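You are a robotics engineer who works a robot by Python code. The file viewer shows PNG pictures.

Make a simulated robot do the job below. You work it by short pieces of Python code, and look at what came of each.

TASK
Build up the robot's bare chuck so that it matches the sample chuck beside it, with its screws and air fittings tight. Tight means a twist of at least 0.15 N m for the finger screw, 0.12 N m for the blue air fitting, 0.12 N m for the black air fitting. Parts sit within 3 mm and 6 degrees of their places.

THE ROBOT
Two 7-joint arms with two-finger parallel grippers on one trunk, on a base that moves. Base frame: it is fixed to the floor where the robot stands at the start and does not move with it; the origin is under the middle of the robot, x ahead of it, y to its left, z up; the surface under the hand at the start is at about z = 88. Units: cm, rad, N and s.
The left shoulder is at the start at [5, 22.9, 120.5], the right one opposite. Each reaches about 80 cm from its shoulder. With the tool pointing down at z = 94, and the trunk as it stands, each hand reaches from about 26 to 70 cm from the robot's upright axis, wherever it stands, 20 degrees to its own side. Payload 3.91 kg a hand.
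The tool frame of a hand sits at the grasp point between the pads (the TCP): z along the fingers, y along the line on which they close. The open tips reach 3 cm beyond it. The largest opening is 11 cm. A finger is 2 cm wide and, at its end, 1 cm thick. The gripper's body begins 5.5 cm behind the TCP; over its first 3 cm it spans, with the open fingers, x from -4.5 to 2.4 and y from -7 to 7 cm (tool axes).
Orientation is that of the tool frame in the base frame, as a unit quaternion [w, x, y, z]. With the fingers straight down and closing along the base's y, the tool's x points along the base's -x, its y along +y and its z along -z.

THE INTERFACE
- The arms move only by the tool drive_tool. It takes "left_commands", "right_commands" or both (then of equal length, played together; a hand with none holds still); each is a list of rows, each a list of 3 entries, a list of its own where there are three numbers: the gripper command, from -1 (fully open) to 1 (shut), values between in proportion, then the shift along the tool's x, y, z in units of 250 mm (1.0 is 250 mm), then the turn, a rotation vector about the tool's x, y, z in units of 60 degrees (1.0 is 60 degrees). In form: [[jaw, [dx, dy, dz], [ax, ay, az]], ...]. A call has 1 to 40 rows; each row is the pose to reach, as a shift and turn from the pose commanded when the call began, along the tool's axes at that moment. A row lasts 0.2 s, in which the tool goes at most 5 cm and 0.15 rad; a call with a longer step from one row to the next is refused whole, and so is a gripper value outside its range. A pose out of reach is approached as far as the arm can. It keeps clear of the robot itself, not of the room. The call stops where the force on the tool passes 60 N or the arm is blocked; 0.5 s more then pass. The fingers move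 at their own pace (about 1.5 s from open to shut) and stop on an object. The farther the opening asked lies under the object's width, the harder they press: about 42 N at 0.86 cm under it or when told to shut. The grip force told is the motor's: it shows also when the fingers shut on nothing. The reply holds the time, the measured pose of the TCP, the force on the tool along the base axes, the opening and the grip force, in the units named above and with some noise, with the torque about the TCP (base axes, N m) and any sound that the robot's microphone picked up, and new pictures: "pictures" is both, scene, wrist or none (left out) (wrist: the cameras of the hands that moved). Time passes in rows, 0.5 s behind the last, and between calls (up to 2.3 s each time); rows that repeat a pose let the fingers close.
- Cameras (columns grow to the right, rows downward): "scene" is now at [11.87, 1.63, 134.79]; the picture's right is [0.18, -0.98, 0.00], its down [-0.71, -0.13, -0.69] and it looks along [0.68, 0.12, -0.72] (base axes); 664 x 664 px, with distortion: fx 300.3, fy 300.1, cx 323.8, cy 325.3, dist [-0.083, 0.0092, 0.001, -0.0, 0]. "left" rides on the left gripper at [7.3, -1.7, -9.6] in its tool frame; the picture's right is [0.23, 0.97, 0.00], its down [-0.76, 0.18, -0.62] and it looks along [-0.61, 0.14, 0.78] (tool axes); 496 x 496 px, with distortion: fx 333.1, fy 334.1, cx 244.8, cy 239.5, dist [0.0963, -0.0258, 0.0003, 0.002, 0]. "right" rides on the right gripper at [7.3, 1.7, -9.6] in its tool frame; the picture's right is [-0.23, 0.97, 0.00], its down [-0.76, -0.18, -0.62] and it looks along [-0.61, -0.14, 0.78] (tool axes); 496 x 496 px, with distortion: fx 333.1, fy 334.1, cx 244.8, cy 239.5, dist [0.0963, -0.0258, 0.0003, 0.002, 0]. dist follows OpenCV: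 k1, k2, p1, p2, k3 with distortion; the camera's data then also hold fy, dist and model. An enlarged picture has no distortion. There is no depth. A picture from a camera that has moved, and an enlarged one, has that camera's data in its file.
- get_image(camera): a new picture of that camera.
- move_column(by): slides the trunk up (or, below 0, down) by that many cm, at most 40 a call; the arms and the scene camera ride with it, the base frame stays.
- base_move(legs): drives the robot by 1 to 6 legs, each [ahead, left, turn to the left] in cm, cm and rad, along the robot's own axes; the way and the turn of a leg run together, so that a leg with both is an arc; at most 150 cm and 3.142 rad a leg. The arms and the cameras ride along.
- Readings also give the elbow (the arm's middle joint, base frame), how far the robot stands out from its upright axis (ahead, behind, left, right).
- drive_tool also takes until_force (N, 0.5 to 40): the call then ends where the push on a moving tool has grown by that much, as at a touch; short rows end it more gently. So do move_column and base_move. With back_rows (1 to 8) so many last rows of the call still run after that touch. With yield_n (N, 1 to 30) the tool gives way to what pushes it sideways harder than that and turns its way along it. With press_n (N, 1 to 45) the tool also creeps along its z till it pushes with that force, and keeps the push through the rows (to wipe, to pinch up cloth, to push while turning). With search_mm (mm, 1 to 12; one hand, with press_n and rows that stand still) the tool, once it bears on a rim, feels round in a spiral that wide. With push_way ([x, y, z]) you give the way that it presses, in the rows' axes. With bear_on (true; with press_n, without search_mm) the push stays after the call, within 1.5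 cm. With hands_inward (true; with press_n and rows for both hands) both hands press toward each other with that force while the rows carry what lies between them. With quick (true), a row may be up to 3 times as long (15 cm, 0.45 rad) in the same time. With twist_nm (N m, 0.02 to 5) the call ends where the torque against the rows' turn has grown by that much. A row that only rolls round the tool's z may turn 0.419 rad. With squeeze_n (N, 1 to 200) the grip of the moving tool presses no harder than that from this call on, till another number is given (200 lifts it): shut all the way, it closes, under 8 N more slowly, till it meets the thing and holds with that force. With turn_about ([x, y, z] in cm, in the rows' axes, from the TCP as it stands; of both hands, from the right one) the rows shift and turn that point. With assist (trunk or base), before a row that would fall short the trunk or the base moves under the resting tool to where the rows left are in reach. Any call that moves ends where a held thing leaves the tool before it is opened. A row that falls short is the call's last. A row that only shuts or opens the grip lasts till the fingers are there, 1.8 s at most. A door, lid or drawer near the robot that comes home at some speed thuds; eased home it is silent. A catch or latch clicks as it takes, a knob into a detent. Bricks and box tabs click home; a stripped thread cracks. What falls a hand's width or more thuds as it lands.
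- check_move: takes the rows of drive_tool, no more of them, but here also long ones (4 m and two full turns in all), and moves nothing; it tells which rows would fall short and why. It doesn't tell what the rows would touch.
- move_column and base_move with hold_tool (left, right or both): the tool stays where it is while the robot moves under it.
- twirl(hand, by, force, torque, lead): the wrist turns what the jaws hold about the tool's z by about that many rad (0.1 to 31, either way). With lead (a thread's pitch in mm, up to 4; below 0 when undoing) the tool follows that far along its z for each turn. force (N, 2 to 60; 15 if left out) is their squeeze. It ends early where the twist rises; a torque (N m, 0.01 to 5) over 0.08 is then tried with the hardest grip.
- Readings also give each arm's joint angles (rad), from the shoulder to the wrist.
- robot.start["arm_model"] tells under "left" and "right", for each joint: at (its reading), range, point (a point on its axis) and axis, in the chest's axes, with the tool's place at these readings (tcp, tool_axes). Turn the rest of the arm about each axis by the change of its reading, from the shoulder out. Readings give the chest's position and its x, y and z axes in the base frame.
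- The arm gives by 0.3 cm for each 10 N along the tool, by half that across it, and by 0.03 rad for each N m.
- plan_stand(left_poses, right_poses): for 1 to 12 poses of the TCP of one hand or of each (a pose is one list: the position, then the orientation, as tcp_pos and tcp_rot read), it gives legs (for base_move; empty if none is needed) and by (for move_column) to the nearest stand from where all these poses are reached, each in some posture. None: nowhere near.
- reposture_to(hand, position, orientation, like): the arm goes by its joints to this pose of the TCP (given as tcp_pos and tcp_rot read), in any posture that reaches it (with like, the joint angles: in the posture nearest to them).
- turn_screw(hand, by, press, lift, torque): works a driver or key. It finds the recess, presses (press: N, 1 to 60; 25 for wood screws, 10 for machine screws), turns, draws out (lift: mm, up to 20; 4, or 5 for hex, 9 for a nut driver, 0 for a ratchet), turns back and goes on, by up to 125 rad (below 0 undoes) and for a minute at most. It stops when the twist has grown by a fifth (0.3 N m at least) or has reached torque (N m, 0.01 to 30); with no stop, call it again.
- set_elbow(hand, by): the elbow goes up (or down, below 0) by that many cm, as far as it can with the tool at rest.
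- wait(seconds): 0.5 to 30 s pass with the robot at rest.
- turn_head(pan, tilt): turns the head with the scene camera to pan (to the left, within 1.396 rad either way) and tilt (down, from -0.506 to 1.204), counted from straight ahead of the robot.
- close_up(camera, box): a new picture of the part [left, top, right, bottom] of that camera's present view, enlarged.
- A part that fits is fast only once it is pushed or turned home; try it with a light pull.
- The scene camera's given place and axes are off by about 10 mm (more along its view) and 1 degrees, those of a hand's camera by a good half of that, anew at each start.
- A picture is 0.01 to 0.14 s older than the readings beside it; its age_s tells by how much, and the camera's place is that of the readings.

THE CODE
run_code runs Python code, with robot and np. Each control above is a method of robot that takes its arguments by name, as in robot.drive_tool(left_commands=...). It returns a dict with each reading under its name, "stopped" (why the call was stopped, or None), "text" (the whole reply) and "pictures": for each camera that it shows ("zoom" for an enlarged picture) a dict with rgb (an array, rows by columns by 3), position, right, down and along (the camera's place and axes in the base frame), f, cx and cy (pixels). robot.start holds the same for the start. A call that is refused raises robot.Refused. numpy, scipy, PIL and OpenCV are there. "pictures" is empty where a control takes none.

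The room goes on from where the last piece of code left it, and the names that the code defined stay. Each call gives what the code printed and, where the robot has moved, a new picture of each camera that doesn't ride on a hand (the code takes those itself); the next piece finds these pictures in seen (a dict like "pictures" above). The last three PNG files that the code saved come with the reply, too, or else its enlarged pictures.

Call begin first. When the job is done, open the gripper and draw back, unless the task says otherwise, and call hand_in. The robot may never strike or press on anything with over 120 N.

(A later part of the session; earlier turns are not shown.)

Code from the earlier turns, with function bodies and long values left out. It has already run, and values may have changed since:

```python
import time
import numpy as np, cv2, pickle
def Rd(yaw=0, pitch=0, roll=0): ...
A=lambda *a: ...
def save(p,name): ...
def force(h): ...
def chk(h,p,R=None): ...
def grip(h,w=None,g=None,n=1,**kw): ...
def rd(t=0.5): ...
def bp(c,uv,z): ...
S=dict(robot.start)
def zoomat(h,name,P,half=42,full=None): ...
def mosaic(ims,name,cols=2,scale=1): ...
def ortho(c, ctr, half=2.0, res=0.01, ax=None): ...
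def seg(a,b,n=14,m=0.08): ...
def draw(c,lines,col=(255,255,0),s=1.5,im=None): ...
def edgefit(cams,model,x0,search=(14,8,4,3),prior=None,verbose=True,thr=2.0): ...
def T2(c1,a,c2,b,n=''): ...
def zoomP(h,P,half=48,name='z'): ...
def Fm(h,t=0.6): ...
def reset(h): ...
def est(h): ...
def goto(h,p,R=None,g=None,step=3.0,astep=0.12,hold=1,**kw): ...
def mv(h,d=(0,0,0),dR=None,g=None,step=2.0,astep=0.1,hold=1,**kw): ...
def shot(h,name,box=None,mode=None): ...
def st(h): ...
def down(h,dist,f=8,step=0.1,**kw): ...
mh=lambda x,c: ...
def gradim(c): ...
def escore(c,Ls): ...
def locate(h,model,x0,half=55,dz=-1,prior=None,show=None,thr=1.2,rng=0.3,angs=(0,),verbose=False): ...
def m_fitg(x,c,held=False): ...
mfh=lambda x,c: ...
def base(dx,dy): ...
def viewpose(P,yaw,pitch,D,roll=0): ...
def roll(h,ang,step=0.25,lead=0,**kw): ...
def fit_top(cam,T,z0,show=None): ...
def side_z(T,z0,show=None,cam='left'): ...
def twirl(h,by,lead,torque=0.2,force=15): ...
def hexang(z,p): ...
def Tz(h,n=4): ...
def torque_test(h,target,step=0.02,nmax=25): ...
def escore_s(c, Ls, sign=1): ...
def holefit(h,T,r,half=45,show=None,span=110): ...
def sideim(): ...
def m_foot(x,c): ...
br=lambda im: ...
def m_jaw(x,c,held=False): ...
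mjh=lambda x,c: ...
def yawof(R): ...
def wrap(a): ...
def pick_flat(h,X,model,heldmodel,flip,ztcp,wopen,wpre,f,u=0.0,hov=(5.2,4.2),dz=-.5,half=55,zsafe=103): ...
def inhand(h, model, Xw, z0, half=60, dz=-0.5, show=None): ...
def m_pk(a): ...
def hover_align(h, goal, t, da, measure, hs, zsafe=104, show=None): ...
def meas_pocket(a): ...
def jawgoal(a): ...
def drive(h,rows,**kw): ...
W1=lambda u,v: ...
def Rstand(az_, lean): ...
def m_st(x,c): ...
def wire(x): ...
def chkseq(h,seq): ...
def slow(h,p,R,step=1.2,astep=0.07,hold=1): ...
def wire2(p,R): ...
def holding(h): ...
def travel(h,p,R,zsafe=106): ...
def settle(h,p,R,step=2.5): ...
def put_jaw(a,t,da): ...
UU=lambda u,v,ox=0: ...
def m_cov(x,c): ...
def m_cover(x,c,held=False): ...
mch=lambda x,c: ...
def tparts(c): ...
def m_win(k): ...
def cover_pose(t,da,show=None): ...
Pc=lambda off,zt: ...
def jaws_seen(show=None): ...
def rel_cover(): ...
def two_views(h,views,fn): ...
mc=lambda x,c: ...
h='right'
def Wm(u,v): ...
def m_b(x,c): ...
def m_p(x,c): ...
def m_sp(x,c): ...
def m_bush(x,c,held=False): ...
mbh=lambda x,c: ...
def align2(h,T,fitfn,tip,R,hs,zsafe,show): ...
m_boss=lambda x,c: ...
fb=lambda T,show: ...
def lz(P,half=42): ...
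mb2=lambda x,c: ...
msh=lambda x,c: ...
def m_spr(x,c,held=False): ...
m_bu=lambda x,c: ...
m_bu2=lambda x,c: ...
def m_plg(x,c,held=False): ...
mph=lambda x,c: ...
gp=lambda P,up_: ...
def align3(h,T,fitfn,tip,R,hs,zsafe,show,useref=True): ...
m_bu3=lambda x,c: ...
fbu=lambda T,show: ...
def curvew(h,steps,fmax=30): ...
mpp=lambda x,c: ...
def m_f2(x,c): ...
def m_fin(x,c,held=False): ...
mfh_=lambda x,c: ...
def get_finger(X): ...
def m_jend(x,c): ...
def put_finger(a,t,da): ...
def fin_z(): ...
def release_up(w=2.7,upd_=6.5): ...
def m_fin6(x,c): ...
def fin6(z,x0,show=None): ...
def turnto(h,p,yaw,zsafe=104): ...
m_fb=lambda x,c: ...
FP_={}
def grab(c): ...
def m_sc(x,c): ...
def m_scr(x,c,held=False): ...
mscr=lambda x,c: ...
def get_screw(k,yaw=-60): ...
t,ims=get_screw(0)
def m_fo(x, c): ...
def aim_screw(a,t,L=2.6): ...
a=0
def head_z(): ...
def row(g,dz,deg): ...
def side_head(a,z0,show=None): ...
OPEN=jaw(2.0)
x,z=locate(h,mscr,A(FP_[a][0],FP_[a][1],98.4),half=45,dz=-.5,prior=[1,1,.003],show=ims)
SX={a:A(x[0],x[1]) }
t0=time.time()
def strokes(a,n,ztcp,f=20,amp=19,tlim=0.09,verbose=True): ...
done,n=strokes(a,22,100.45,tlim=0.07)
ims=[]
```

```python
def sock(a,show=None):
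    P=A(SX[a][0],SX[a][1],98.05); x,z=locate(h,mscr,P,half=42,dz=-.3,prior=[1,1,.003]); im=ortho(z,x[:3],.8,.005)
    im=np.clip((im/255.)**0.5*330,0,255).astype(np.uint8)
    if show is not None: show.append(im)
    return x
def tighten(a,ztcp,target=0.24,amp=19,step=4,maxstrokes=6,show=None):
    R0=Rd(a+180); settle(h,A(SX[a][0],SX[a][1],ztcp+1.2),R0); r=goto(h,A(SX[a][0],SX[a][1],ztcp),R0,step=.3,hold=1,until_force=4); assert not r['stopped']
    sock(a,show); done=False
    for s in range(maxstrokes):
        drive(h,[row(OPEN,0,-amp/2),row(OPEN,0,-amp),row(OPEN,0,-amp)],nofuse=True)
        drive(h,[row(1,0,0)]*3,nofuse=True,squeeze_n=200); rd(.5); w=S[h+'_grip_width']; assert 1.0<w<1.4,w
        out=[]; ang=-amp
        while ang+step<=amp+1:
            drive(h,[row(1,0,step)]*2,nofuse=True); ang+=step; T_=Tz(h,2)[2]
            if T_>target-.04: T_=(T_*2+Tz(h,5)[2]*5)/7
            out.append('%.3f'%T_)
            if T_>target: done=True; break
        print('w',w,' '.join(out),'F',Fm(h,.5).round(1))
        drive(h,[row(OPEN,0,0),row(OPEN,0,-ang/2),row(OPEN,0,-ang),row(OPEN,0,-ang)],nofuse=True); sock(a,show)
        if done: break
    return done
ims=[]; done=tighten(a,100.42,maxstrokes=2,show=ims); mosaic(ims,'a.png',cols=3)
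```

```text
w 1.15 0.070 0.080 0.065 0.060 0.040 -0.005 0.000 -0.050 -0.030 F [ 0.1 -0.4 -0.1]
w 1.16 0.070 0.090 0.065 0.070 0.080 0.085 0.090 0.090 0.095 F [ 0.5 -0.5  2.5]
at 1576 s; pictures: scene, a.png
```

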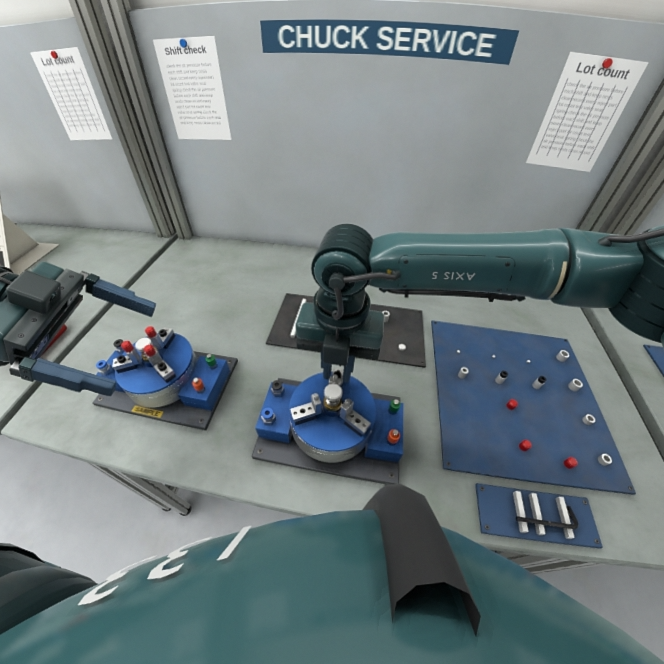

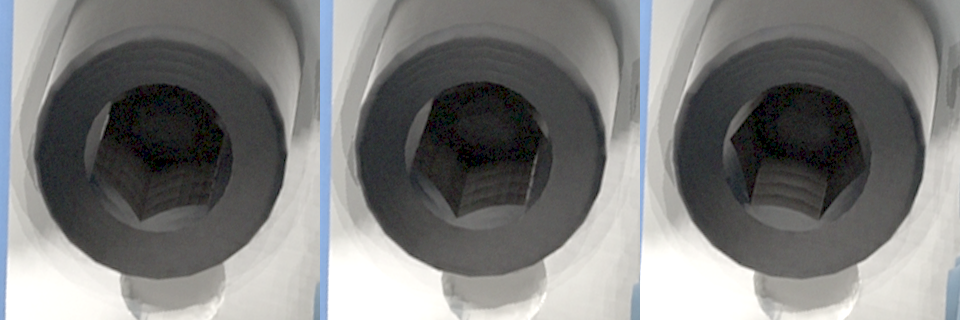

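```python
mv(h,(0,0,5),step=1.5)
def set_screw(k,a):
    global t
    t,ims=get_screw(k)
    Tm,R,tip,ims=aim_screw(a,t)
    down(h,2.4,f=5,step=.07); hz=head_z(); print('head top %.2f'%hz)
    mosaic([ims[-1],br(zoomP(h,FP_[a][:3]+A(0,0,.6),45)['rgb']),lz(FP_[a][:3]+A(0,0,.8))],'a.png',cols=3,scale=.7)
    return hz
a=120; hz=set_screw(1,a)
```

```text
part at [61.197 -1.102 91.212] spread [0.028 0.056 0.025]
in tool [-0.029 -0.05   2.281]
right est [61.21 -1.07 93.49] read [61.12, -1.13, 93.53] yaw -60.0 z [ 0.001  0.001 -1.   ] F [-0.6 -0.4  0.9] T [-0.03, -0.03, -0.01] w 1.24 gf 41.7 q7 -1.377
  >> stopped in row 3 (right hand): the force on the tool changed by as much as was asked; the commanded pose now lies on the row's line, as far along as the tool got
in hand [-0.031 -0.037  2.28 ]
in hand [-0.024 -0.011  2.28 ] 0.64
marks 3 seen [-0.012  0.078 -0.   ] in arm frame [-0.029  0.11   0.124] score 0.80
marks 3 seen [-0.007  0.038 -0.   ] in arm frame [-0.015  0.085  0.119] score 0.78
marks 3 seen [ 0.013  0.101 -0.   ] in arm frame [-0.028  0.13   0.2  ] score 0.80
  >> stopped in row 31 (right hand): the force on the tool changed by as much as was asked; the commanded pose now lies on the row's line, as far along as the tool got
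down: went 2.20 z 100.56 xy [43.83 34.45] F [ 0.9 -3.7  0.8] T [-0.17, -0.03, -0.01] w 1.13
head top 98.28
at 1610 s; pictures: scene, a.png
```

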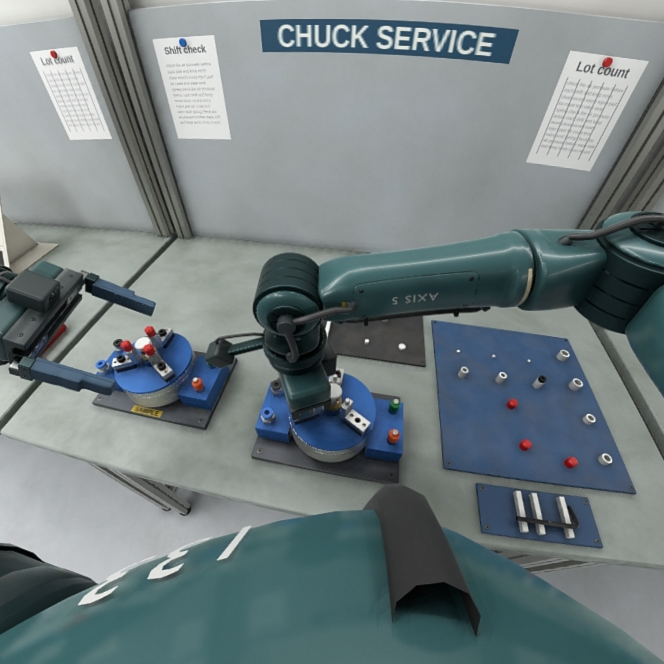

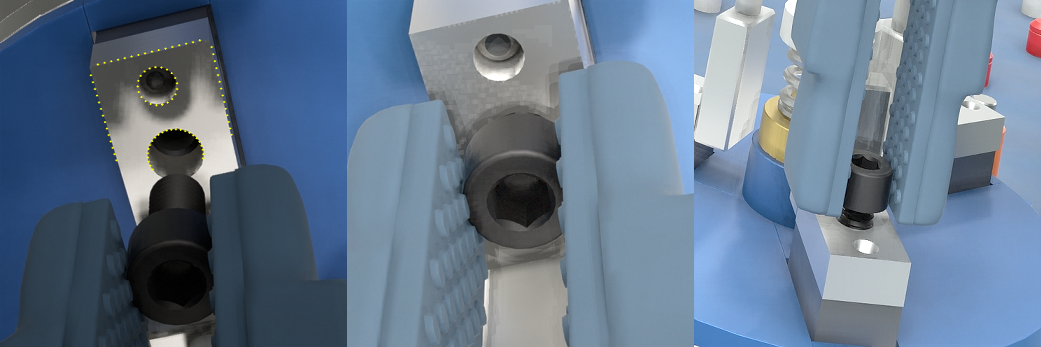

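```python
def start_screw(a):
    F=Fm(h,.5); mv(h,(*(F[:2]*.015),0))
    drive(h,[row(1,.08,7),row(1,.15,14),row(1,.15,19),row(1,.15,19)],nofuse=True); print(force(h),S['right_wrist_torque'])
    drive(h,[row(OPEN,0,0),row(OPEN,-.15,-10),row(OPEN,-.15,-19),row(OPEN,-.15,-19)],nofuse=True); reset(h); xs=[]
    for d in (1.5,-.7):
        mv(h,(0,0,d),step=1,hold=2); x,z=locate(h,mscr,A(FP_[a][0],FP_[a][1],98.5),half=45,dz=-.5,prior=[1,1,.003]); xs.append(x); print(x.round(3))
    SX[a]=np.mean(xs,0)[:2]
start_screw(a)
done,n=strokes(a,12,100.7,tlim=0.07); mv(h,(0,0,3),step=1,hold=2); ims=[]; print(side_head(a,98.2,ims))
if not done:
    done,n=strokes(a,20,100.6,tlim=0.065); mv(h,(0,0,3),step=1,hold=2); print(side_head(a,98.0,ims))
mosaic(ims,'a.png',scale=1.2)
```

```text
[ 1.5 -2.2  3.3] [-0.06, -0.03, 0.0]
[43.812 34.541 98.5  ]
[43.821 34.565 98.5  ]
-0.01(0,-0,3) 0.03(0,-1,3) 0.00(1,-1,0) 0.00(1,-1,2) 0.02(-0,-0,2) -0.01(1,0,0) -0.01(-1,1,3) 0.01(-1,-0,3) 0.00(0,-0,-0) 0.01(2,-1,0) 0.00(2,-0,0) 0.01(-0,0,0)
[43.92834984 34.46612909 98.18435883]
0.00(0,-0,3) 0.01(2,0,1) 0.01(0,0,-0) 0.03(1,0,2) 0.03(0,-1,3) 0.03(1,0,0) 0.00(0,2,3) 0.01(2,0,3) 0.01(0,0,3) 0.01(1,-0,-0) -0.01(1,1,3) 0.02(-0,0,-0) 0.02(-0,0,2) 0.03(1,-0,2) -0.01(1,2,2) 0.00(0,1,-0) 0.00(1,-1,-0) 0.01(0,-0,2) 0.01(-0,0,0) -0.01(1,1,1)
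[43.85109178 34.46613169 97.91271929]
at 1767 s; pictures: scene, a.png
```

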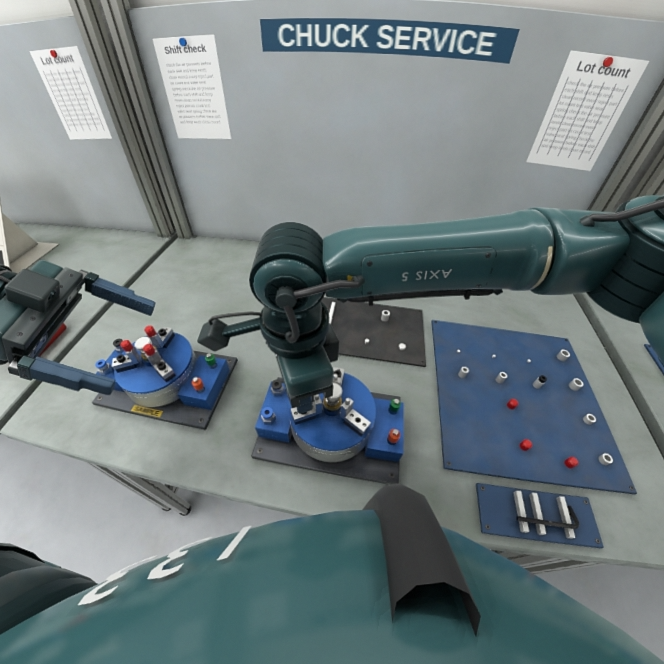

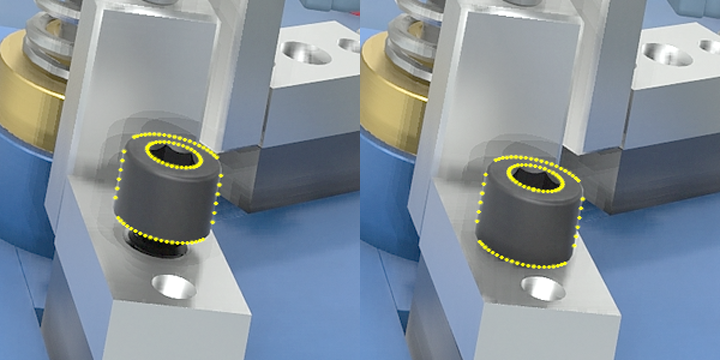

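```python
done,n=strokes(a,12,100.55,tlim=0.06); mv(h,(0,0,3),step=1,hold=2); print(done,side_head(a,97.85)); mv(h,(0,0,2.5))
a=240; hz=set_screw(2,a)
```

```text
-0.03(0,1,3) -0.02(0,0,3) -0.01(-0,-0,4) 0.02(0,1,0) 0.03(1,-2,3) 0.05(0,-0,2) 0.05(0,1,1) 0.08(1,-0,3)
True [43.92201528 34.46610846 97.87799869]
part at [61.177 -8.604 91.2  ] spread [0.034 0.033 0.001]
in tool [-0.01  -0.053  2.307]
right est [61.19 -8.59 93.51] read [61.25, -8.66, 93.61] yaw -60.0 z [-0.001  0.    -1.   ] F [-0.2 -0.2 -0.3] T [-0.01, 0.02, 0.01] w 1.13 gf 41.5 q7 -1.571
in hand [-0.007  0.007  2.307]
in hand [-0.021 -0.007  2.306] 0.71
marks 2 seen [-0.048 -0.09  -0.   ] in arm frame [-0.001 -0.01   0.048] score 0.92
marks 1 seen [-0.025 -0.113 -0.   ] in arm frame [ 0.007 -0.054  0.044] score 0.89
marks 1 seen [-0.021 -0.1   -0.   ] in arm frame [ 0.016  0.006 -0.015] score 0.89
  >> stopped in row 32 (right hand): the force on the tool changed by as much as was asked; the commanded pose now lies on the row's line, as far along as the tool got
down: went 1.86 z 100.65 xy [43.84 26.28] F [ 1.2  2.8 -0.4] T [0.09, -0.07, -0.03] w 1.13
head top 98.35
at 1848 s; pictures: scene, a.png
```

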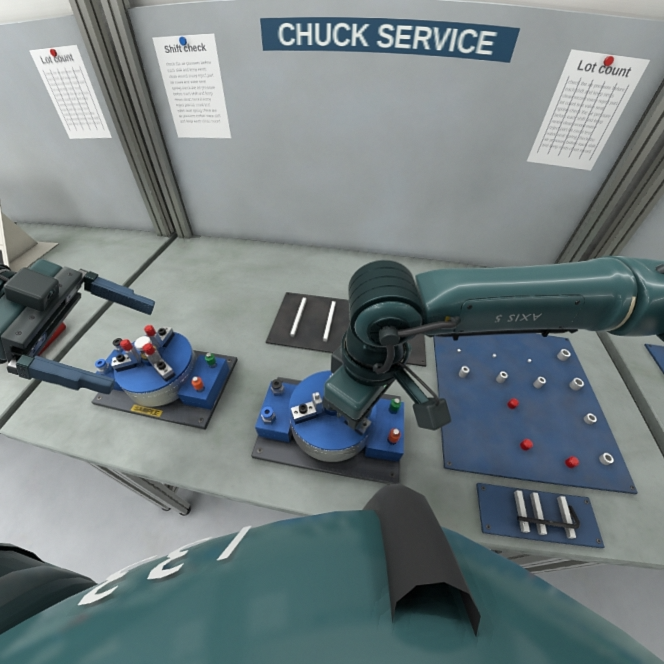

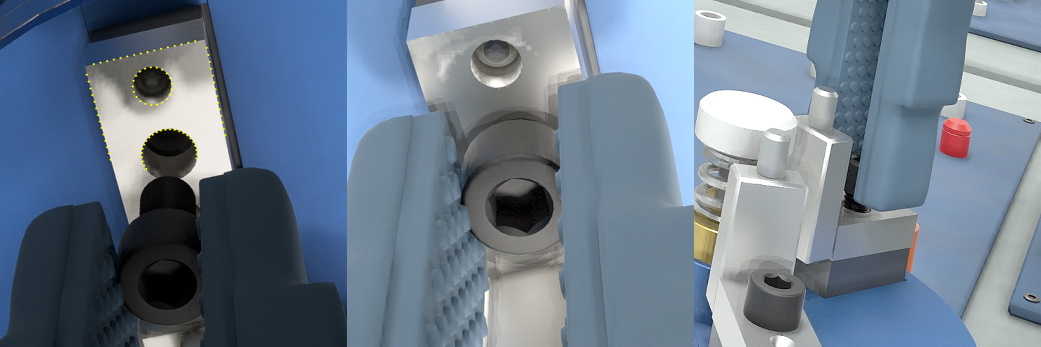

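```python
print(h, a)
st('right')
start_screw(240)
```

```text
right 240
right est [ 43.84  26.33 100.7 ] read [43.83, 26.12, 100.65] yaw 60.1 z [-0.     0.004 -1.   ] F [1.1 3.2 0.7] T [0.09, -0.07, -0.03] w 1.13 gf 41.5 q7 -2.463
[2.1 4.2 4.2] [0.07, -0.02, 0.01]
[43.819 26.254 98.5  ]
[43.895 26.254 98.5  ]
at 1853 s; pictures: scene, 3933_zoom.png, 3937_zoom.png
```

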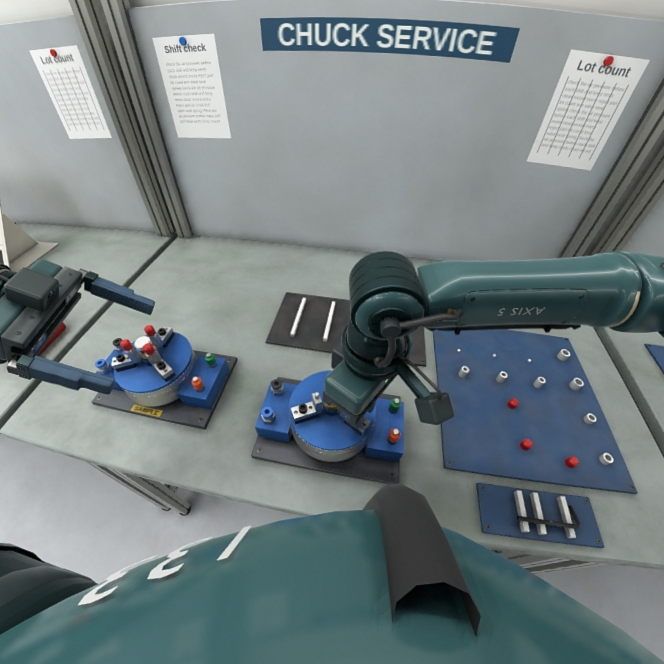

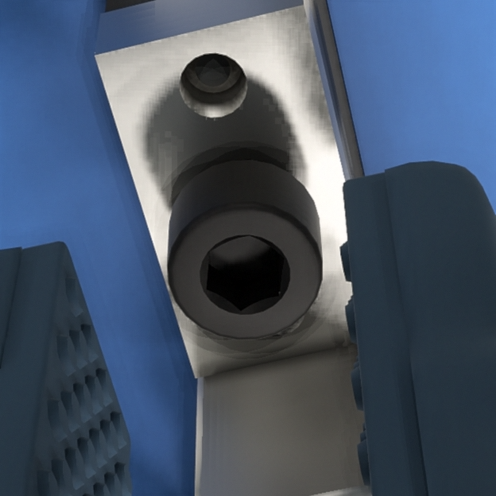

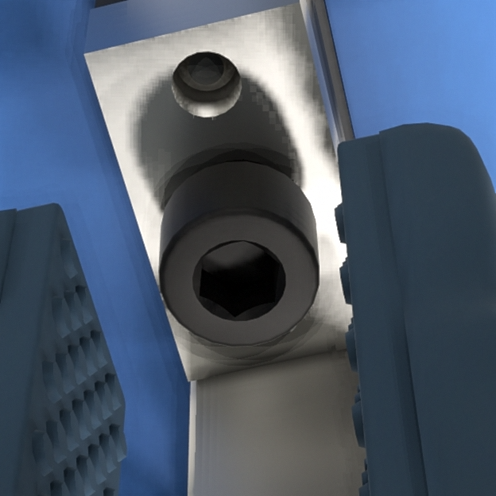

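```python
print(strokes(240,12,100.7,tlim=.07)); mv(h,(0,0,3),step=1,hold=2)
print(strokes(240,20,100.6,tlim=.065)); mv(h,(0,0,3),step=1,hold=2)
st(h)
x,z=locate(h,mscr,A(FP_[240][0],FP_[240][1],98.1),half=45,dz=-.5,prior=[1,1,.003]); print(x)
```

```text
0.01(-1,0,-0) 0.03(-0,3,0) 0.00(0,2,3) 0.01(-0,0,-0) -0.01(-1,0,0) -0.01(-1,1,0) 0.00(-0,-0,0) 0.02(-0,1,0) -0.04(-0,1,-0) 0.01(0,-0,2) 0.03(2,0,3) 0.00(0,0,1)
(False, 12)
0.02(-0,1,0) 0.01(-0,1,2) 0.01(-0,-0,0) -0.01(-0,-0,3) -0.05(-0,1,0) 0.02(0,0,1) 0.02(0,0,3) -0.04(0,0,0) 0.03(-2,0,-0) 0.03(-2,-0,3) 0.02(-0,0,0) 0.01(0,0,0) 0.01(-1,-0,2) 0.01(-1,2,0) 0.01(-0,0,3) 0.03(0,-0,3) 0.00(0,0,2) -0.01(-2,-1,2) 0.01(-0,-0,0) -0.01(-0,0,0)
(False, 20)
right est [ 43.77  26.27 103.49] read [43.89, 26.22, 103.56] yaw 60.1 z [ 0.004 -0.001 -1.   ] F [-0.2  0.1  0.4] T [-0.01, 0.03, 0.05] w 2.01 gf 0.0 q7 -2.464
[43.7228078  26.24952287 98.09998038]
at 2006 s; pictures: scene, 4058_zoom.png
```

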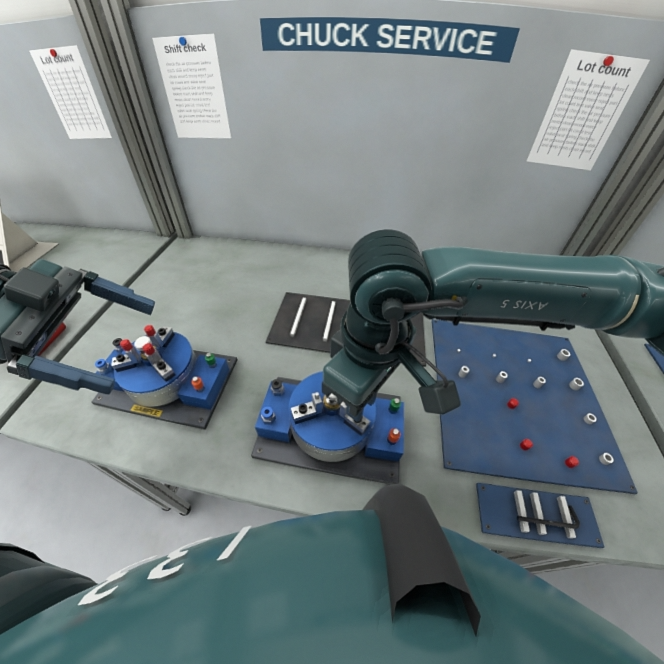

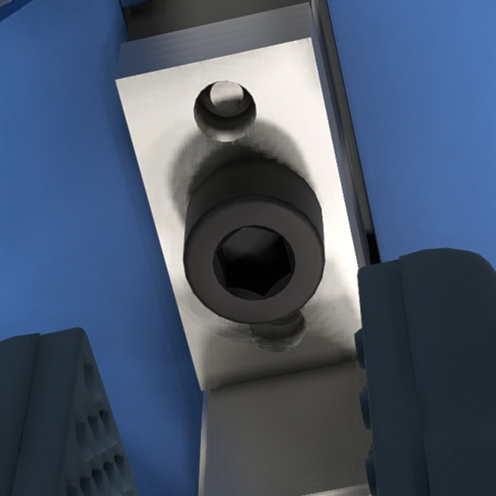

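```python
print(strokes(240,14,100.55,tlim=.06)); mv(h,(0,0,3),step=1,hold=2)
x,z=locate(h,mscr,A(FP_[240][0],FP_[240][1],98.0),half=45,dz=-.5,prior=[1,1,.003]); print(x)
print(SX)
```

```text
0.00(-1,2,3) -0.03(-1,1,0) 0.03(-3,1,3) -0.01(-3,-0,1) -0.02(-1,1,-0) 0.00(-0,3,2) -0.02(-1,2,2) 0.03(-3,2,2) 0.08(-2,1,0)
(np.True_, 9)
[43.78278841 26.37217388 97.99987631]
{0: array([50.74105168, 30.39537491]), 120: array([43.78914097, 34.4865759 ]), 240: array([43.87974633, 26.36851049])}
at 2054 s; pictures: scene, 4102_zoom.png
```

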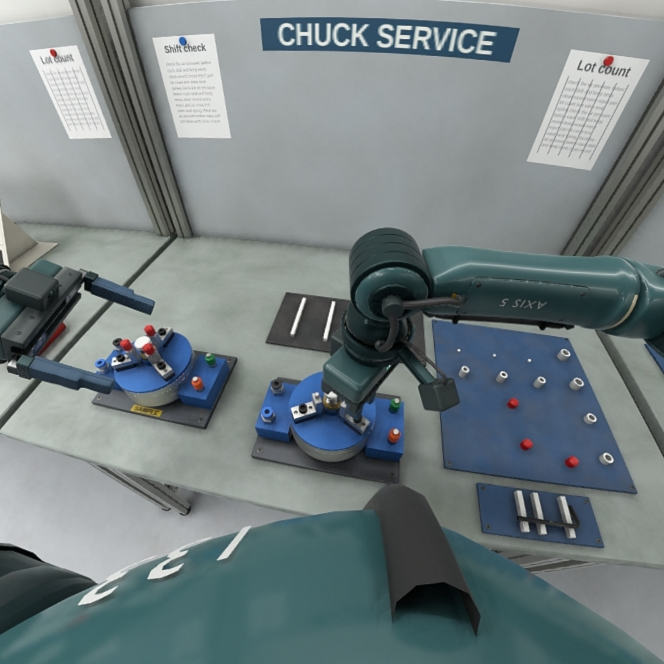

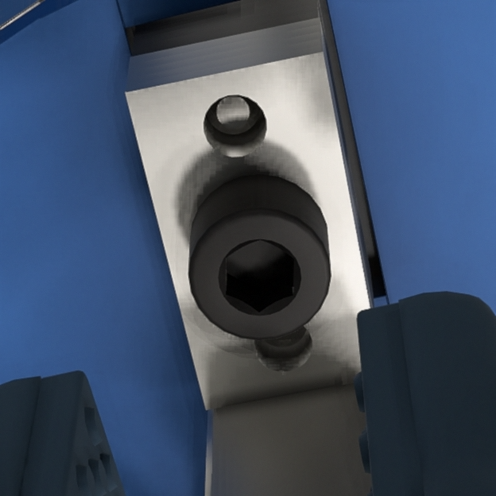

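```python
mv(h,(0,0,4),step=1.5,hold=0)
grip(h,6)
turnto(h,A(39,-3,104),0,zsafe=107); st(h)
KP=A(37,-3,89.8)
p,R=viewpose(KP,0,-20,9); print(p, chk(h,p,R))
```

```text
right est [ 38.86  -3.16 106.96] read [38.78, -3.35, 106.93] yaw -0.0 z [-0.001  0.    -1.   ] F [ 0.3 -0.6 -0.9] T [-0.02, 0.0, -0.01] w 5.99 gf 0.0 q7 -2.126
[40.07818129 -3.         98.25723359] every row is in reach
at 2058 s; pictures: scene
```

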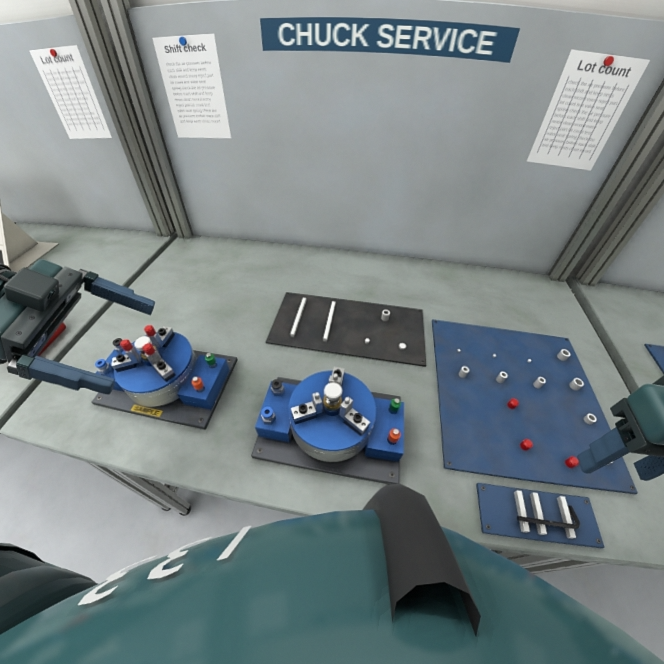

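```python
settle(h,A(37.5,-3,96),Rd(0)); c1=shot(h,'k1'); save(c1,'a.png')
z1=zoomat(h,'k1z',A(37,-3,89.8),half=150); save(z1,'b.png')
turnto(h,A(37.5,-3,100),-90,zsafe=100); settle(h,A(37.5,-3,96),Rd(-90)); c2=shot(h,'k2'); save(c2,'c.png')
```

```text
at 2065 s; pictures: scene, a.png, b.png, c.png
```

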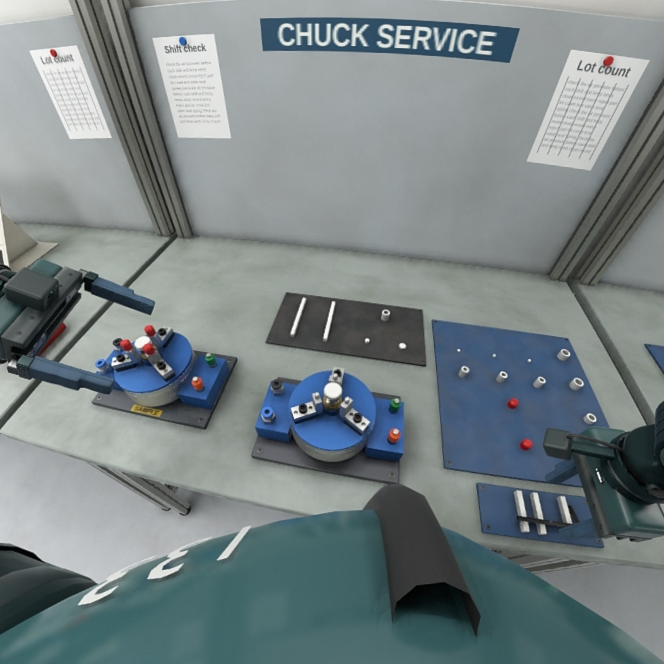

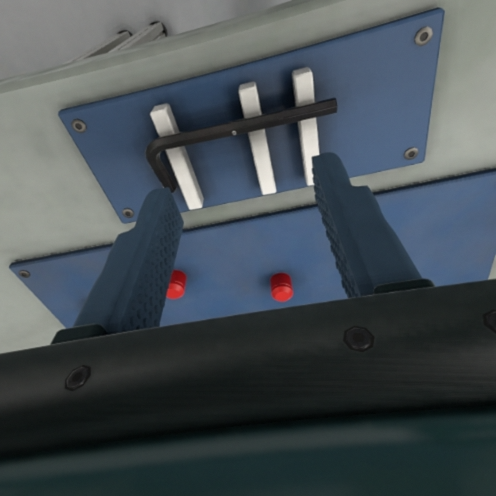

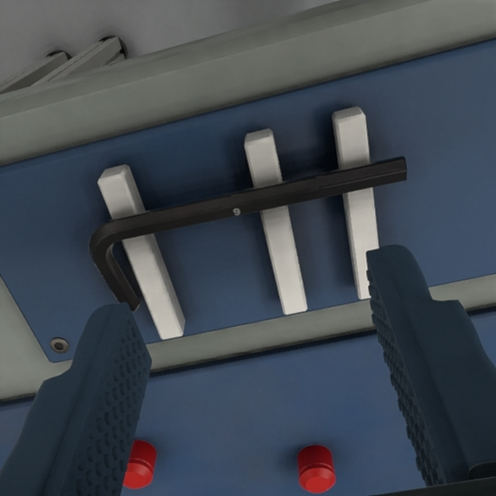

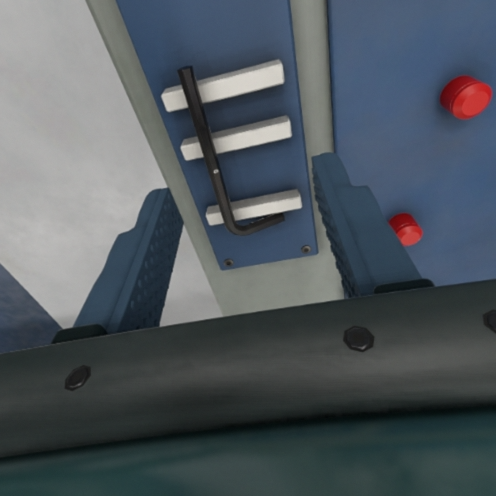

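```python
grip(h,9)
z2=zoomat(h,'k2z',A(37,-3,89.8),half=110); save(br(z2['rgb']),'a.png') 
print(T2(z1,(406,168),c2,(185,68),'free end'))
print(T2(z1,(134,306),c2,(284,216),'short tip'))
print(T2(z1,(237,211),c2,(216,171),'mark'))
print(T2(z1,(102,243),c2,(238,229),'bend'))
turnto(h,A(37.5,-4,100),-270,zsafe=100); settle(h,A(37.5,-4,95),Rd(-270)); c3=shot(h,'k3'); z3=zoomat(h,'k3z',A(37,-4,89.8),half=120); save(br(z3['rgb']),'b.png'); st(h)
```

```text
free end [35.949  1.68  89.857] [[-2.6, 2.4], [-1.7, -1.7]]
[35.94858185  1.67961915 89.85658638]
short tip [38.914 -7.605 88.8  ] [[-1.5, 2.0], [-0.9, -1.1]]
[38.91382742 -7.60528843 88.80020424]
mark [35.955 -3.116 90.099] [[-1.4, 1.6], [-0.8, -0.9]]
[35.95504055 -3.11580835 90.09863901]
bend [36.107 -7.366 89.682] [[-0.2, 0.3], [-0.1, -0.2]]
[36.10691247 -7.36603313 89.682066  ]
right est [37.5 -4.  95. ] read [37.52, -4.28, 94.99] yaw 90.0 z [ 0. -0. -1.] F [-0.4 -0.6  0.1] T [0.04, 0.01, 0.01] w 8.99 gf 0.1 q7 2.576
at 2075 s; pictures: scene, a.png, b.png
```

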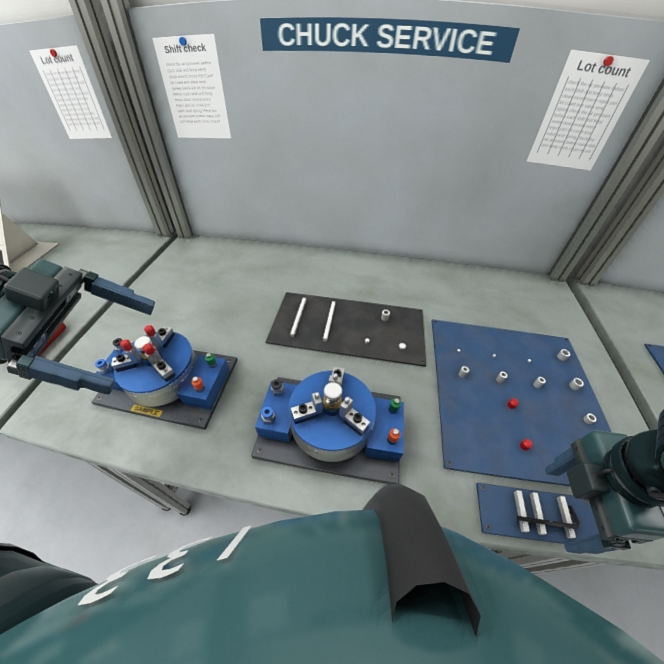

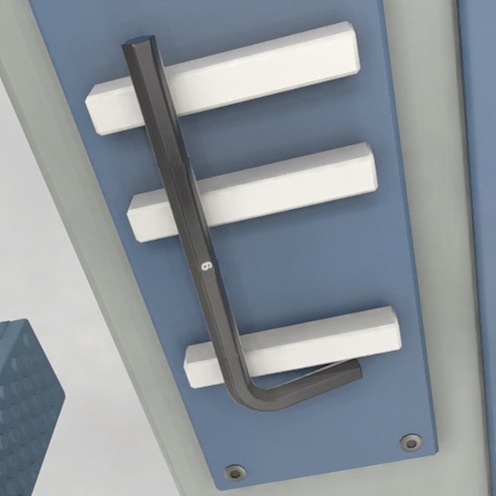

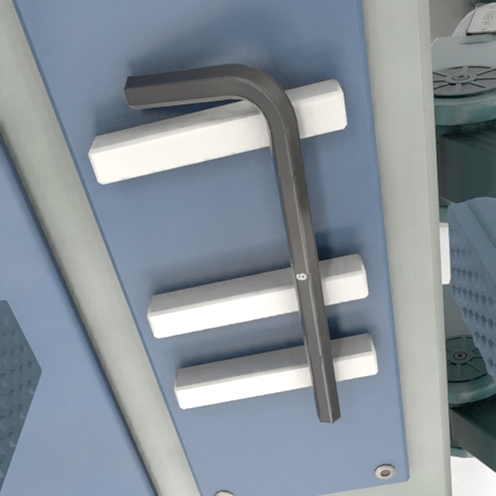

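```python
ims=[]
za=zoomat(h,'ka',A(38,-7.6,89.1),half=45); ims.append(br(za['rgb']))
zb=zoomat(h,'kb',A(35.95,-3,89.8),half=45); ims.append(br(zb['rgb']))
turnto(h,A(37,0,100),-90,zsafe=100); settle(h,A(36.5,3,93.5),Rd(-90,15))
zc=zoomat(h,'kc',A(35.95,1.68,89.8),half=42); ims.append(br(zc['rgb']))
zd=zoomat(h,'kd',A(36.5,-3,89.8),half=100); ims.append(br(zd['rgb']))
mosaic(ims,'a.png',cols=2)
for yw in (-90,90):
    print(yw, chk('left',A(35.95,-3.8,91.7),Rd(yw)))
st('left'); print(S['left_joint angles'],S['right_joint angles']); print({k:v for k,v in S.items() if 'elbow' in k or 'chest' in k or 'stand' in k or 'base' in k})
```

```text
Traceback (most recent call last):
  File "code155", line 4, in <module>
    turnto(h,A(37,0,100),-90,zsafe=100); settle(h,A(36.5,3,93.5),Rd(-90,15))
    ~~~~~~^^^^^^^^^^^^^^^^^^^^^^^^^^^^^
  File "code134", line 11, in turnto
    for i in range(1,k+1): travel(h,p0+(q-p0)*i/k,Rd(y0+best*i/k),zsafe=zsafe)
                           ~~~~~~^^^^^^^^^^^^^^^^^^^^^^^^^^^^^^^^^^^^^^^^^^^^^
  File "code88", line 10, in travel
    if 'every row' not in t: raise Exception(t)
                             ^^^^^^^^^^^^^^^^^^
Exception: right hand would fall short: row 7, 8, 9, 10, 11, 12, 13 (row 7: joint 4 at its end (1 is at the shoulder); short by 0.3 cm and 0.052 rad; the last pose is in reach with the trunk moved by 5.0 cm; with assist the robot looks for a place from which the rows are in reach)
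at 2076 s; pictures: scene, 4146_zoom.png, 4148_zoom.png
```

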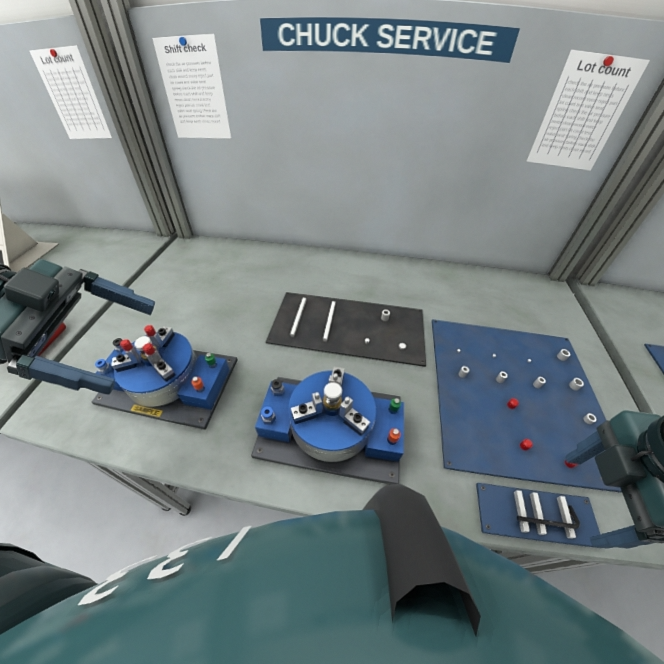

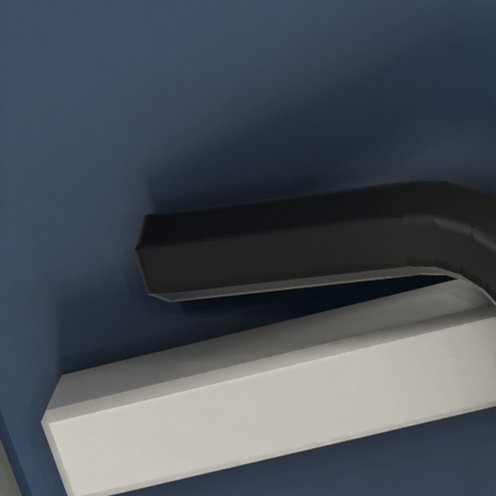

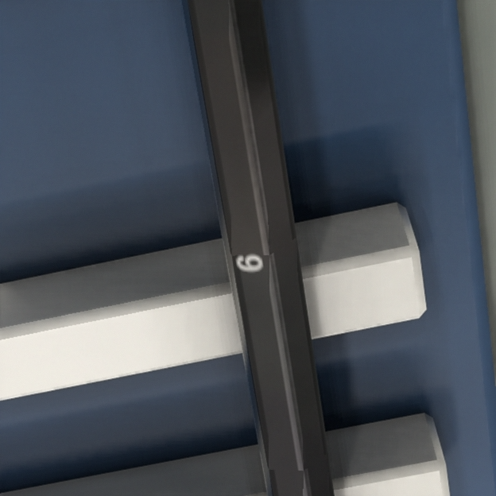

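```python
st(h)
travel(h,A(44,-3,100),est(h)[1],zsafe=100)
turnto(h,A(44,0,100),-90,zsafe=100)
print(chk(h,A(36.5,3,95),Rd(-90,15)))
settle(h,A(36.5,3,98),Rd(-90,15)); settle(h,A(36.5,3,94.5),Rd(-90,15))
zc=zoomat(h,'kc',A(35.95,1.68,89.8),half=42); ims.append(br(zc['rgb']))
zd=zoomat(h,'kd',A(36.5,-3,89.8),half=100); ims.append(br(zd['rgb']))
mosaic(ims,'a.png',cols=2)
for yw in (-90,):
    print(yw, chk('left',A(35.95,-3.8,91.7),Rd(yw)))
st('left'); print(S['left_joint angles'],S['right_joint angles']); print({k:v for k,v in S.items() if 'elbow' in k or 'chest' in k or 'stand' in k or 'base' in k})
```

```text
right est [ 37.46  -4.   100.  ] read [37.45, -4.26, 100.03] yaw 90.1 z [-0.  0. -1.] F [ 0.  -0.5  1. ] T [0.0, 0.02, 0.01] w 8.99 gf 0.0 q7 2.555
every row is in reach
  >> right hand out of reach, approached as far as the arm can: row 4 (row 4: joint 4 at its end (1 is at the shoulder); short by 1.2 cm and 0.035 rad)
  (pose estimate reset [ 1.07 -0.36  0.24] [ 0.031  0.003 -0.001] )
  >> right hand out of reach, approached as far as the arm can: row 1 (row 1: joint 4 at its end (1 is at the shoulder); short by 1.0 cm and 0.017 rad)
  (pose estimate reset [ 0.76 -0.17  0.03] [ 0.025  0.002 -0.001] )
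-90 left hand would fall short: row 4, 5, 6, 7, 8, 9, 10, 11, 12, 13, 14, 15, 16 (row 4: joint 4 at its end (1 is at the shoulder); short by 1.9 cm and 0.035 rad; no clear posture reaches the last pose from here; it does with the base 0.0 cm ahead and -10.0 to the left and the trunk moved by -30.0; with assist the robot looks for a place from which the rows are in reach)
left est [ 40.71  56.04 112.63] read [40.75, 56.09, 112.77] yaw -78.1 z [ 0.174 -0.831 -0.528] F [-0.4  1.5 -0.2] T [0.01, -0.03, 0.0] w 10.99 gf 0.2 q7 -1.429
[1.159, 1.908, -1.265, 2.183, 2.648, -1.077, -1.429] [1.145, 0.99, -1.604, 2.485, -2.039, 1.784, -0.056]
{'left_elbow': [8.29, 78.56, 126.96], 'right_elbow': [32.94, -21.99, 115.29], 'stands out': [36.7, 29.5, 58.7, 53.6], 'chest position': [10.94, 25.87, 122.9], 'chest axes': [[1.0, 0.0015, 0.0], [-0.0015, 1.0, 0.0], [0.0, 0.0, 1.0]]}
at 2086 s; pictures: scene, a.png
```

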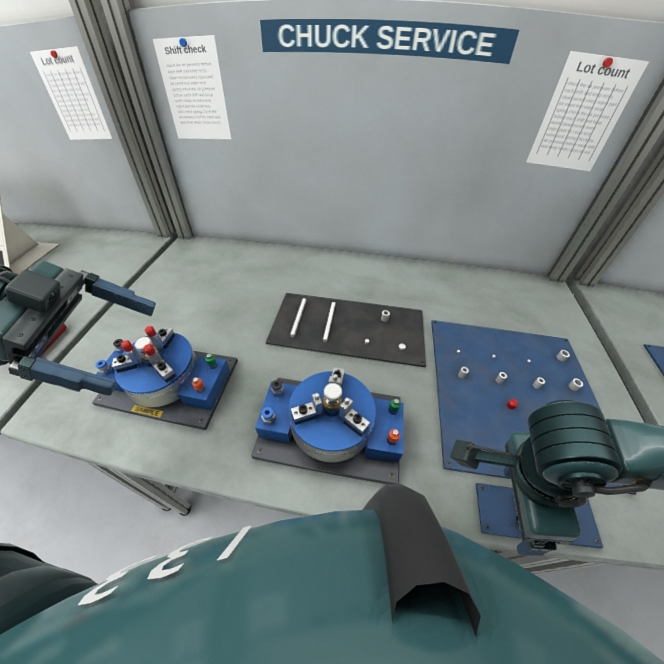

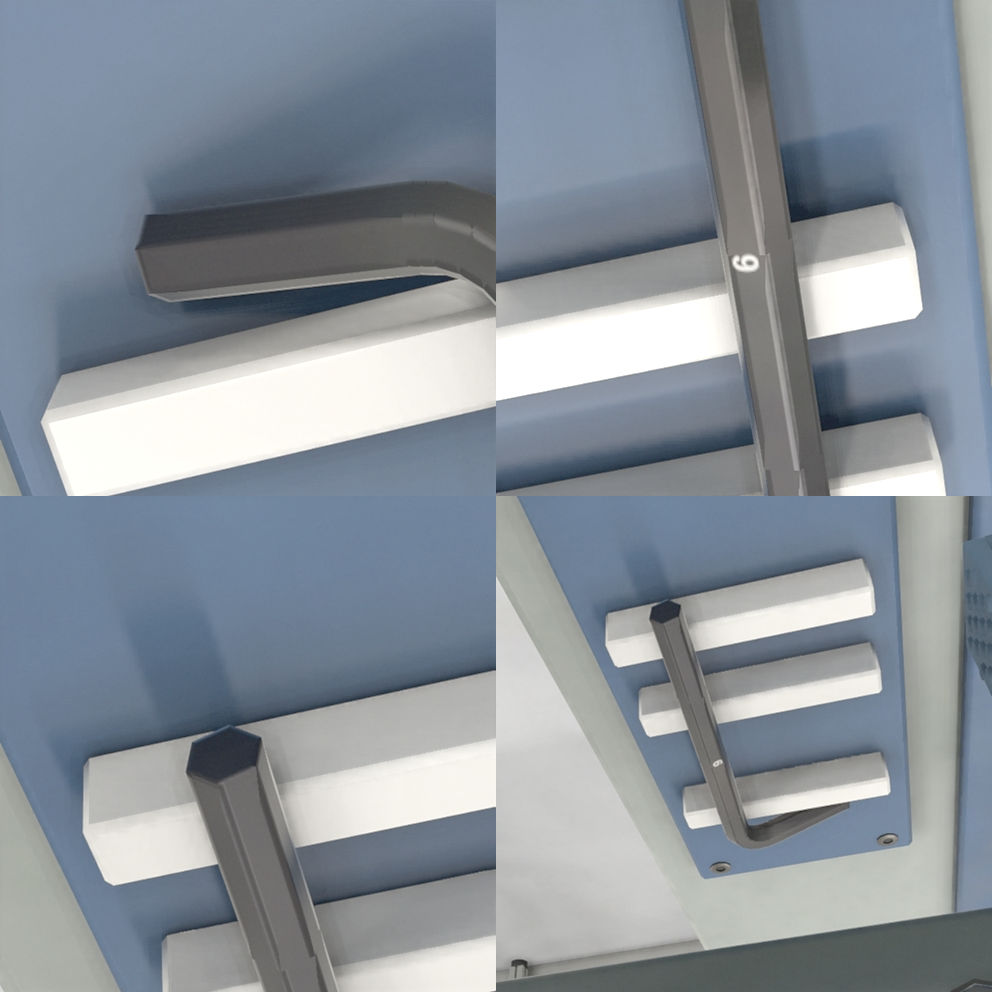

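```python
reset(h); mv(h,(4,0,3),step=1.5,hold=1); st(h)
def keyfr(x):
    # x: K0(3), yaw of e1 (deg), elevation of e1, roll of e2
    e1=A(np.cos(np.radians(x[3]))*np.cos(np.radians(x[4])),np.sin(np.radians(x[3]))*np.cos(np.radians(x[4])),np.sin(np.radians(x[4])))
    u=np.cross(e1,A(0,0,1)); u/=np.linalg.norm(u); w=np.cross(u,e1); r=np.radians(x[5]); e2=np.cos(r)*u+np.sin(r)*w
    return A(*x[:3]),np.c_[e1,e2,np.cross(e1,e2)]
RH=0.3/np.cos(np.pi/6)
def hexprism(c,p0,ax,u,s0,s1,ends=(),n=14):
    v=np.cross(ax,u); V=[RH*(np.cos(k*np.pi/3)*u+np.sin(k*np.pi/3)*v) for k in range(6)]; N=[np.cos((k+.5)*np.pi/3)*u+np.sin((k+.5)*np.pi/3)*v for k in range(6)]
    d=c['position']-(p0+ax*(s0+s1)/2); vis=[N[k]@d>.3 for k in range(6)]; L=[]
    for k in range(6):
        if vis[k]!=vis[k-1]: L.append(seg(p0+ax*s0+V[k],p0+ax*s1+V[k],n=n))
    for s in ends:
        face=(c['position']-(p0+ax*s))@ax>0
        for k in range(6):
            if face or vis[k]: L.append(seg(p0+ax*s+V[k],p0+ax*s+V[(k+1)%6],n=4,m=.2))
    return L
def keylines(K0,E,c,LL=9.28,LS=3.1,s0=1.2,s1=None):
    return hexprism(c,K0,E[:,0],E[:,1],s0,s1 or LL,ends=(LL,),n=24)+hexprism(c,K0,E[:,1],E[:,0],1.2,LS,ends=(LS,),n=10)
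mk=lambda x,c: keylines(*keyfr(x),c,x[6],x[7])
print(z1.keys())
xk=edgefit([z1,z2,z3,zd],mk,A(35.95,-7.6,89.8,90,0,-19,9.28,3.1),search=(6,4,3,2))
print(xk.round(3))
mosaic([br(draw(c,mk(xk,c),s=.7)) for c in (z2,z3,zc,za)],'a.png',cols=2)
for n_,a_,b_ in (('bar1',(356,32),(176,381)),('bar1b',(358,69),(182,408)),('bar2',(373,156),(148,312)),('bar2b',(377,189),(154,337)),('bar3',(398,319),(89,151)),('bar3b',(400,347),(99,183))):
    print(n_,bp(z2,a_,89.5).round(2),bp(z3,b_,89.5).round(2))
```

```text
right est [40.54  2.92 97.6 ] read [40.63, 2.83, 97.68] yaw -90.1 z [ 0.002 -0.261 -0.965] F [0.4 0.  0.5] T [0.0, 0.01, 0.04] w 8.99 gf 0.0 q7 -0.143
dict_keys(['position', 'right', 'down', 'along', 'f', 'cx', 'cy', 'age_s', 'rgb', 'cam', 'pos0', 'R0', 'tR', 'tp', 'rtp', 'rtR'])
fit [ 35.735  -7.489  89.724  88.748   0.451 -17.943   9.205   3.268] n 302 med 0.57 inl 0.83
[ 35.735  -7.489  89.724  88.748   0.451 -17.943   9.205   3.268]
bar1 [40.1   0.72 89.5 ] [39.89 -0.22 89.5 ]
bar1b [40.03  0.04 89.5 ] [39.99  0.76 89.5 ]
bar2 [40.07 -1.77 89.5 ] [39.97 -2.55 89.5 ]
bar2b [40.05 -2.52 89.5 ] [40.05 -1.77 89.5 ]
bar3 [40.08 -5.95 89.5 ] [39.98 -6.81 89.5 ]
bar3b [40.03 -6.8  89.5 ] [40.02 -6.07 89.5 ]
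at 2087 s; pictures: scene, a.png
```

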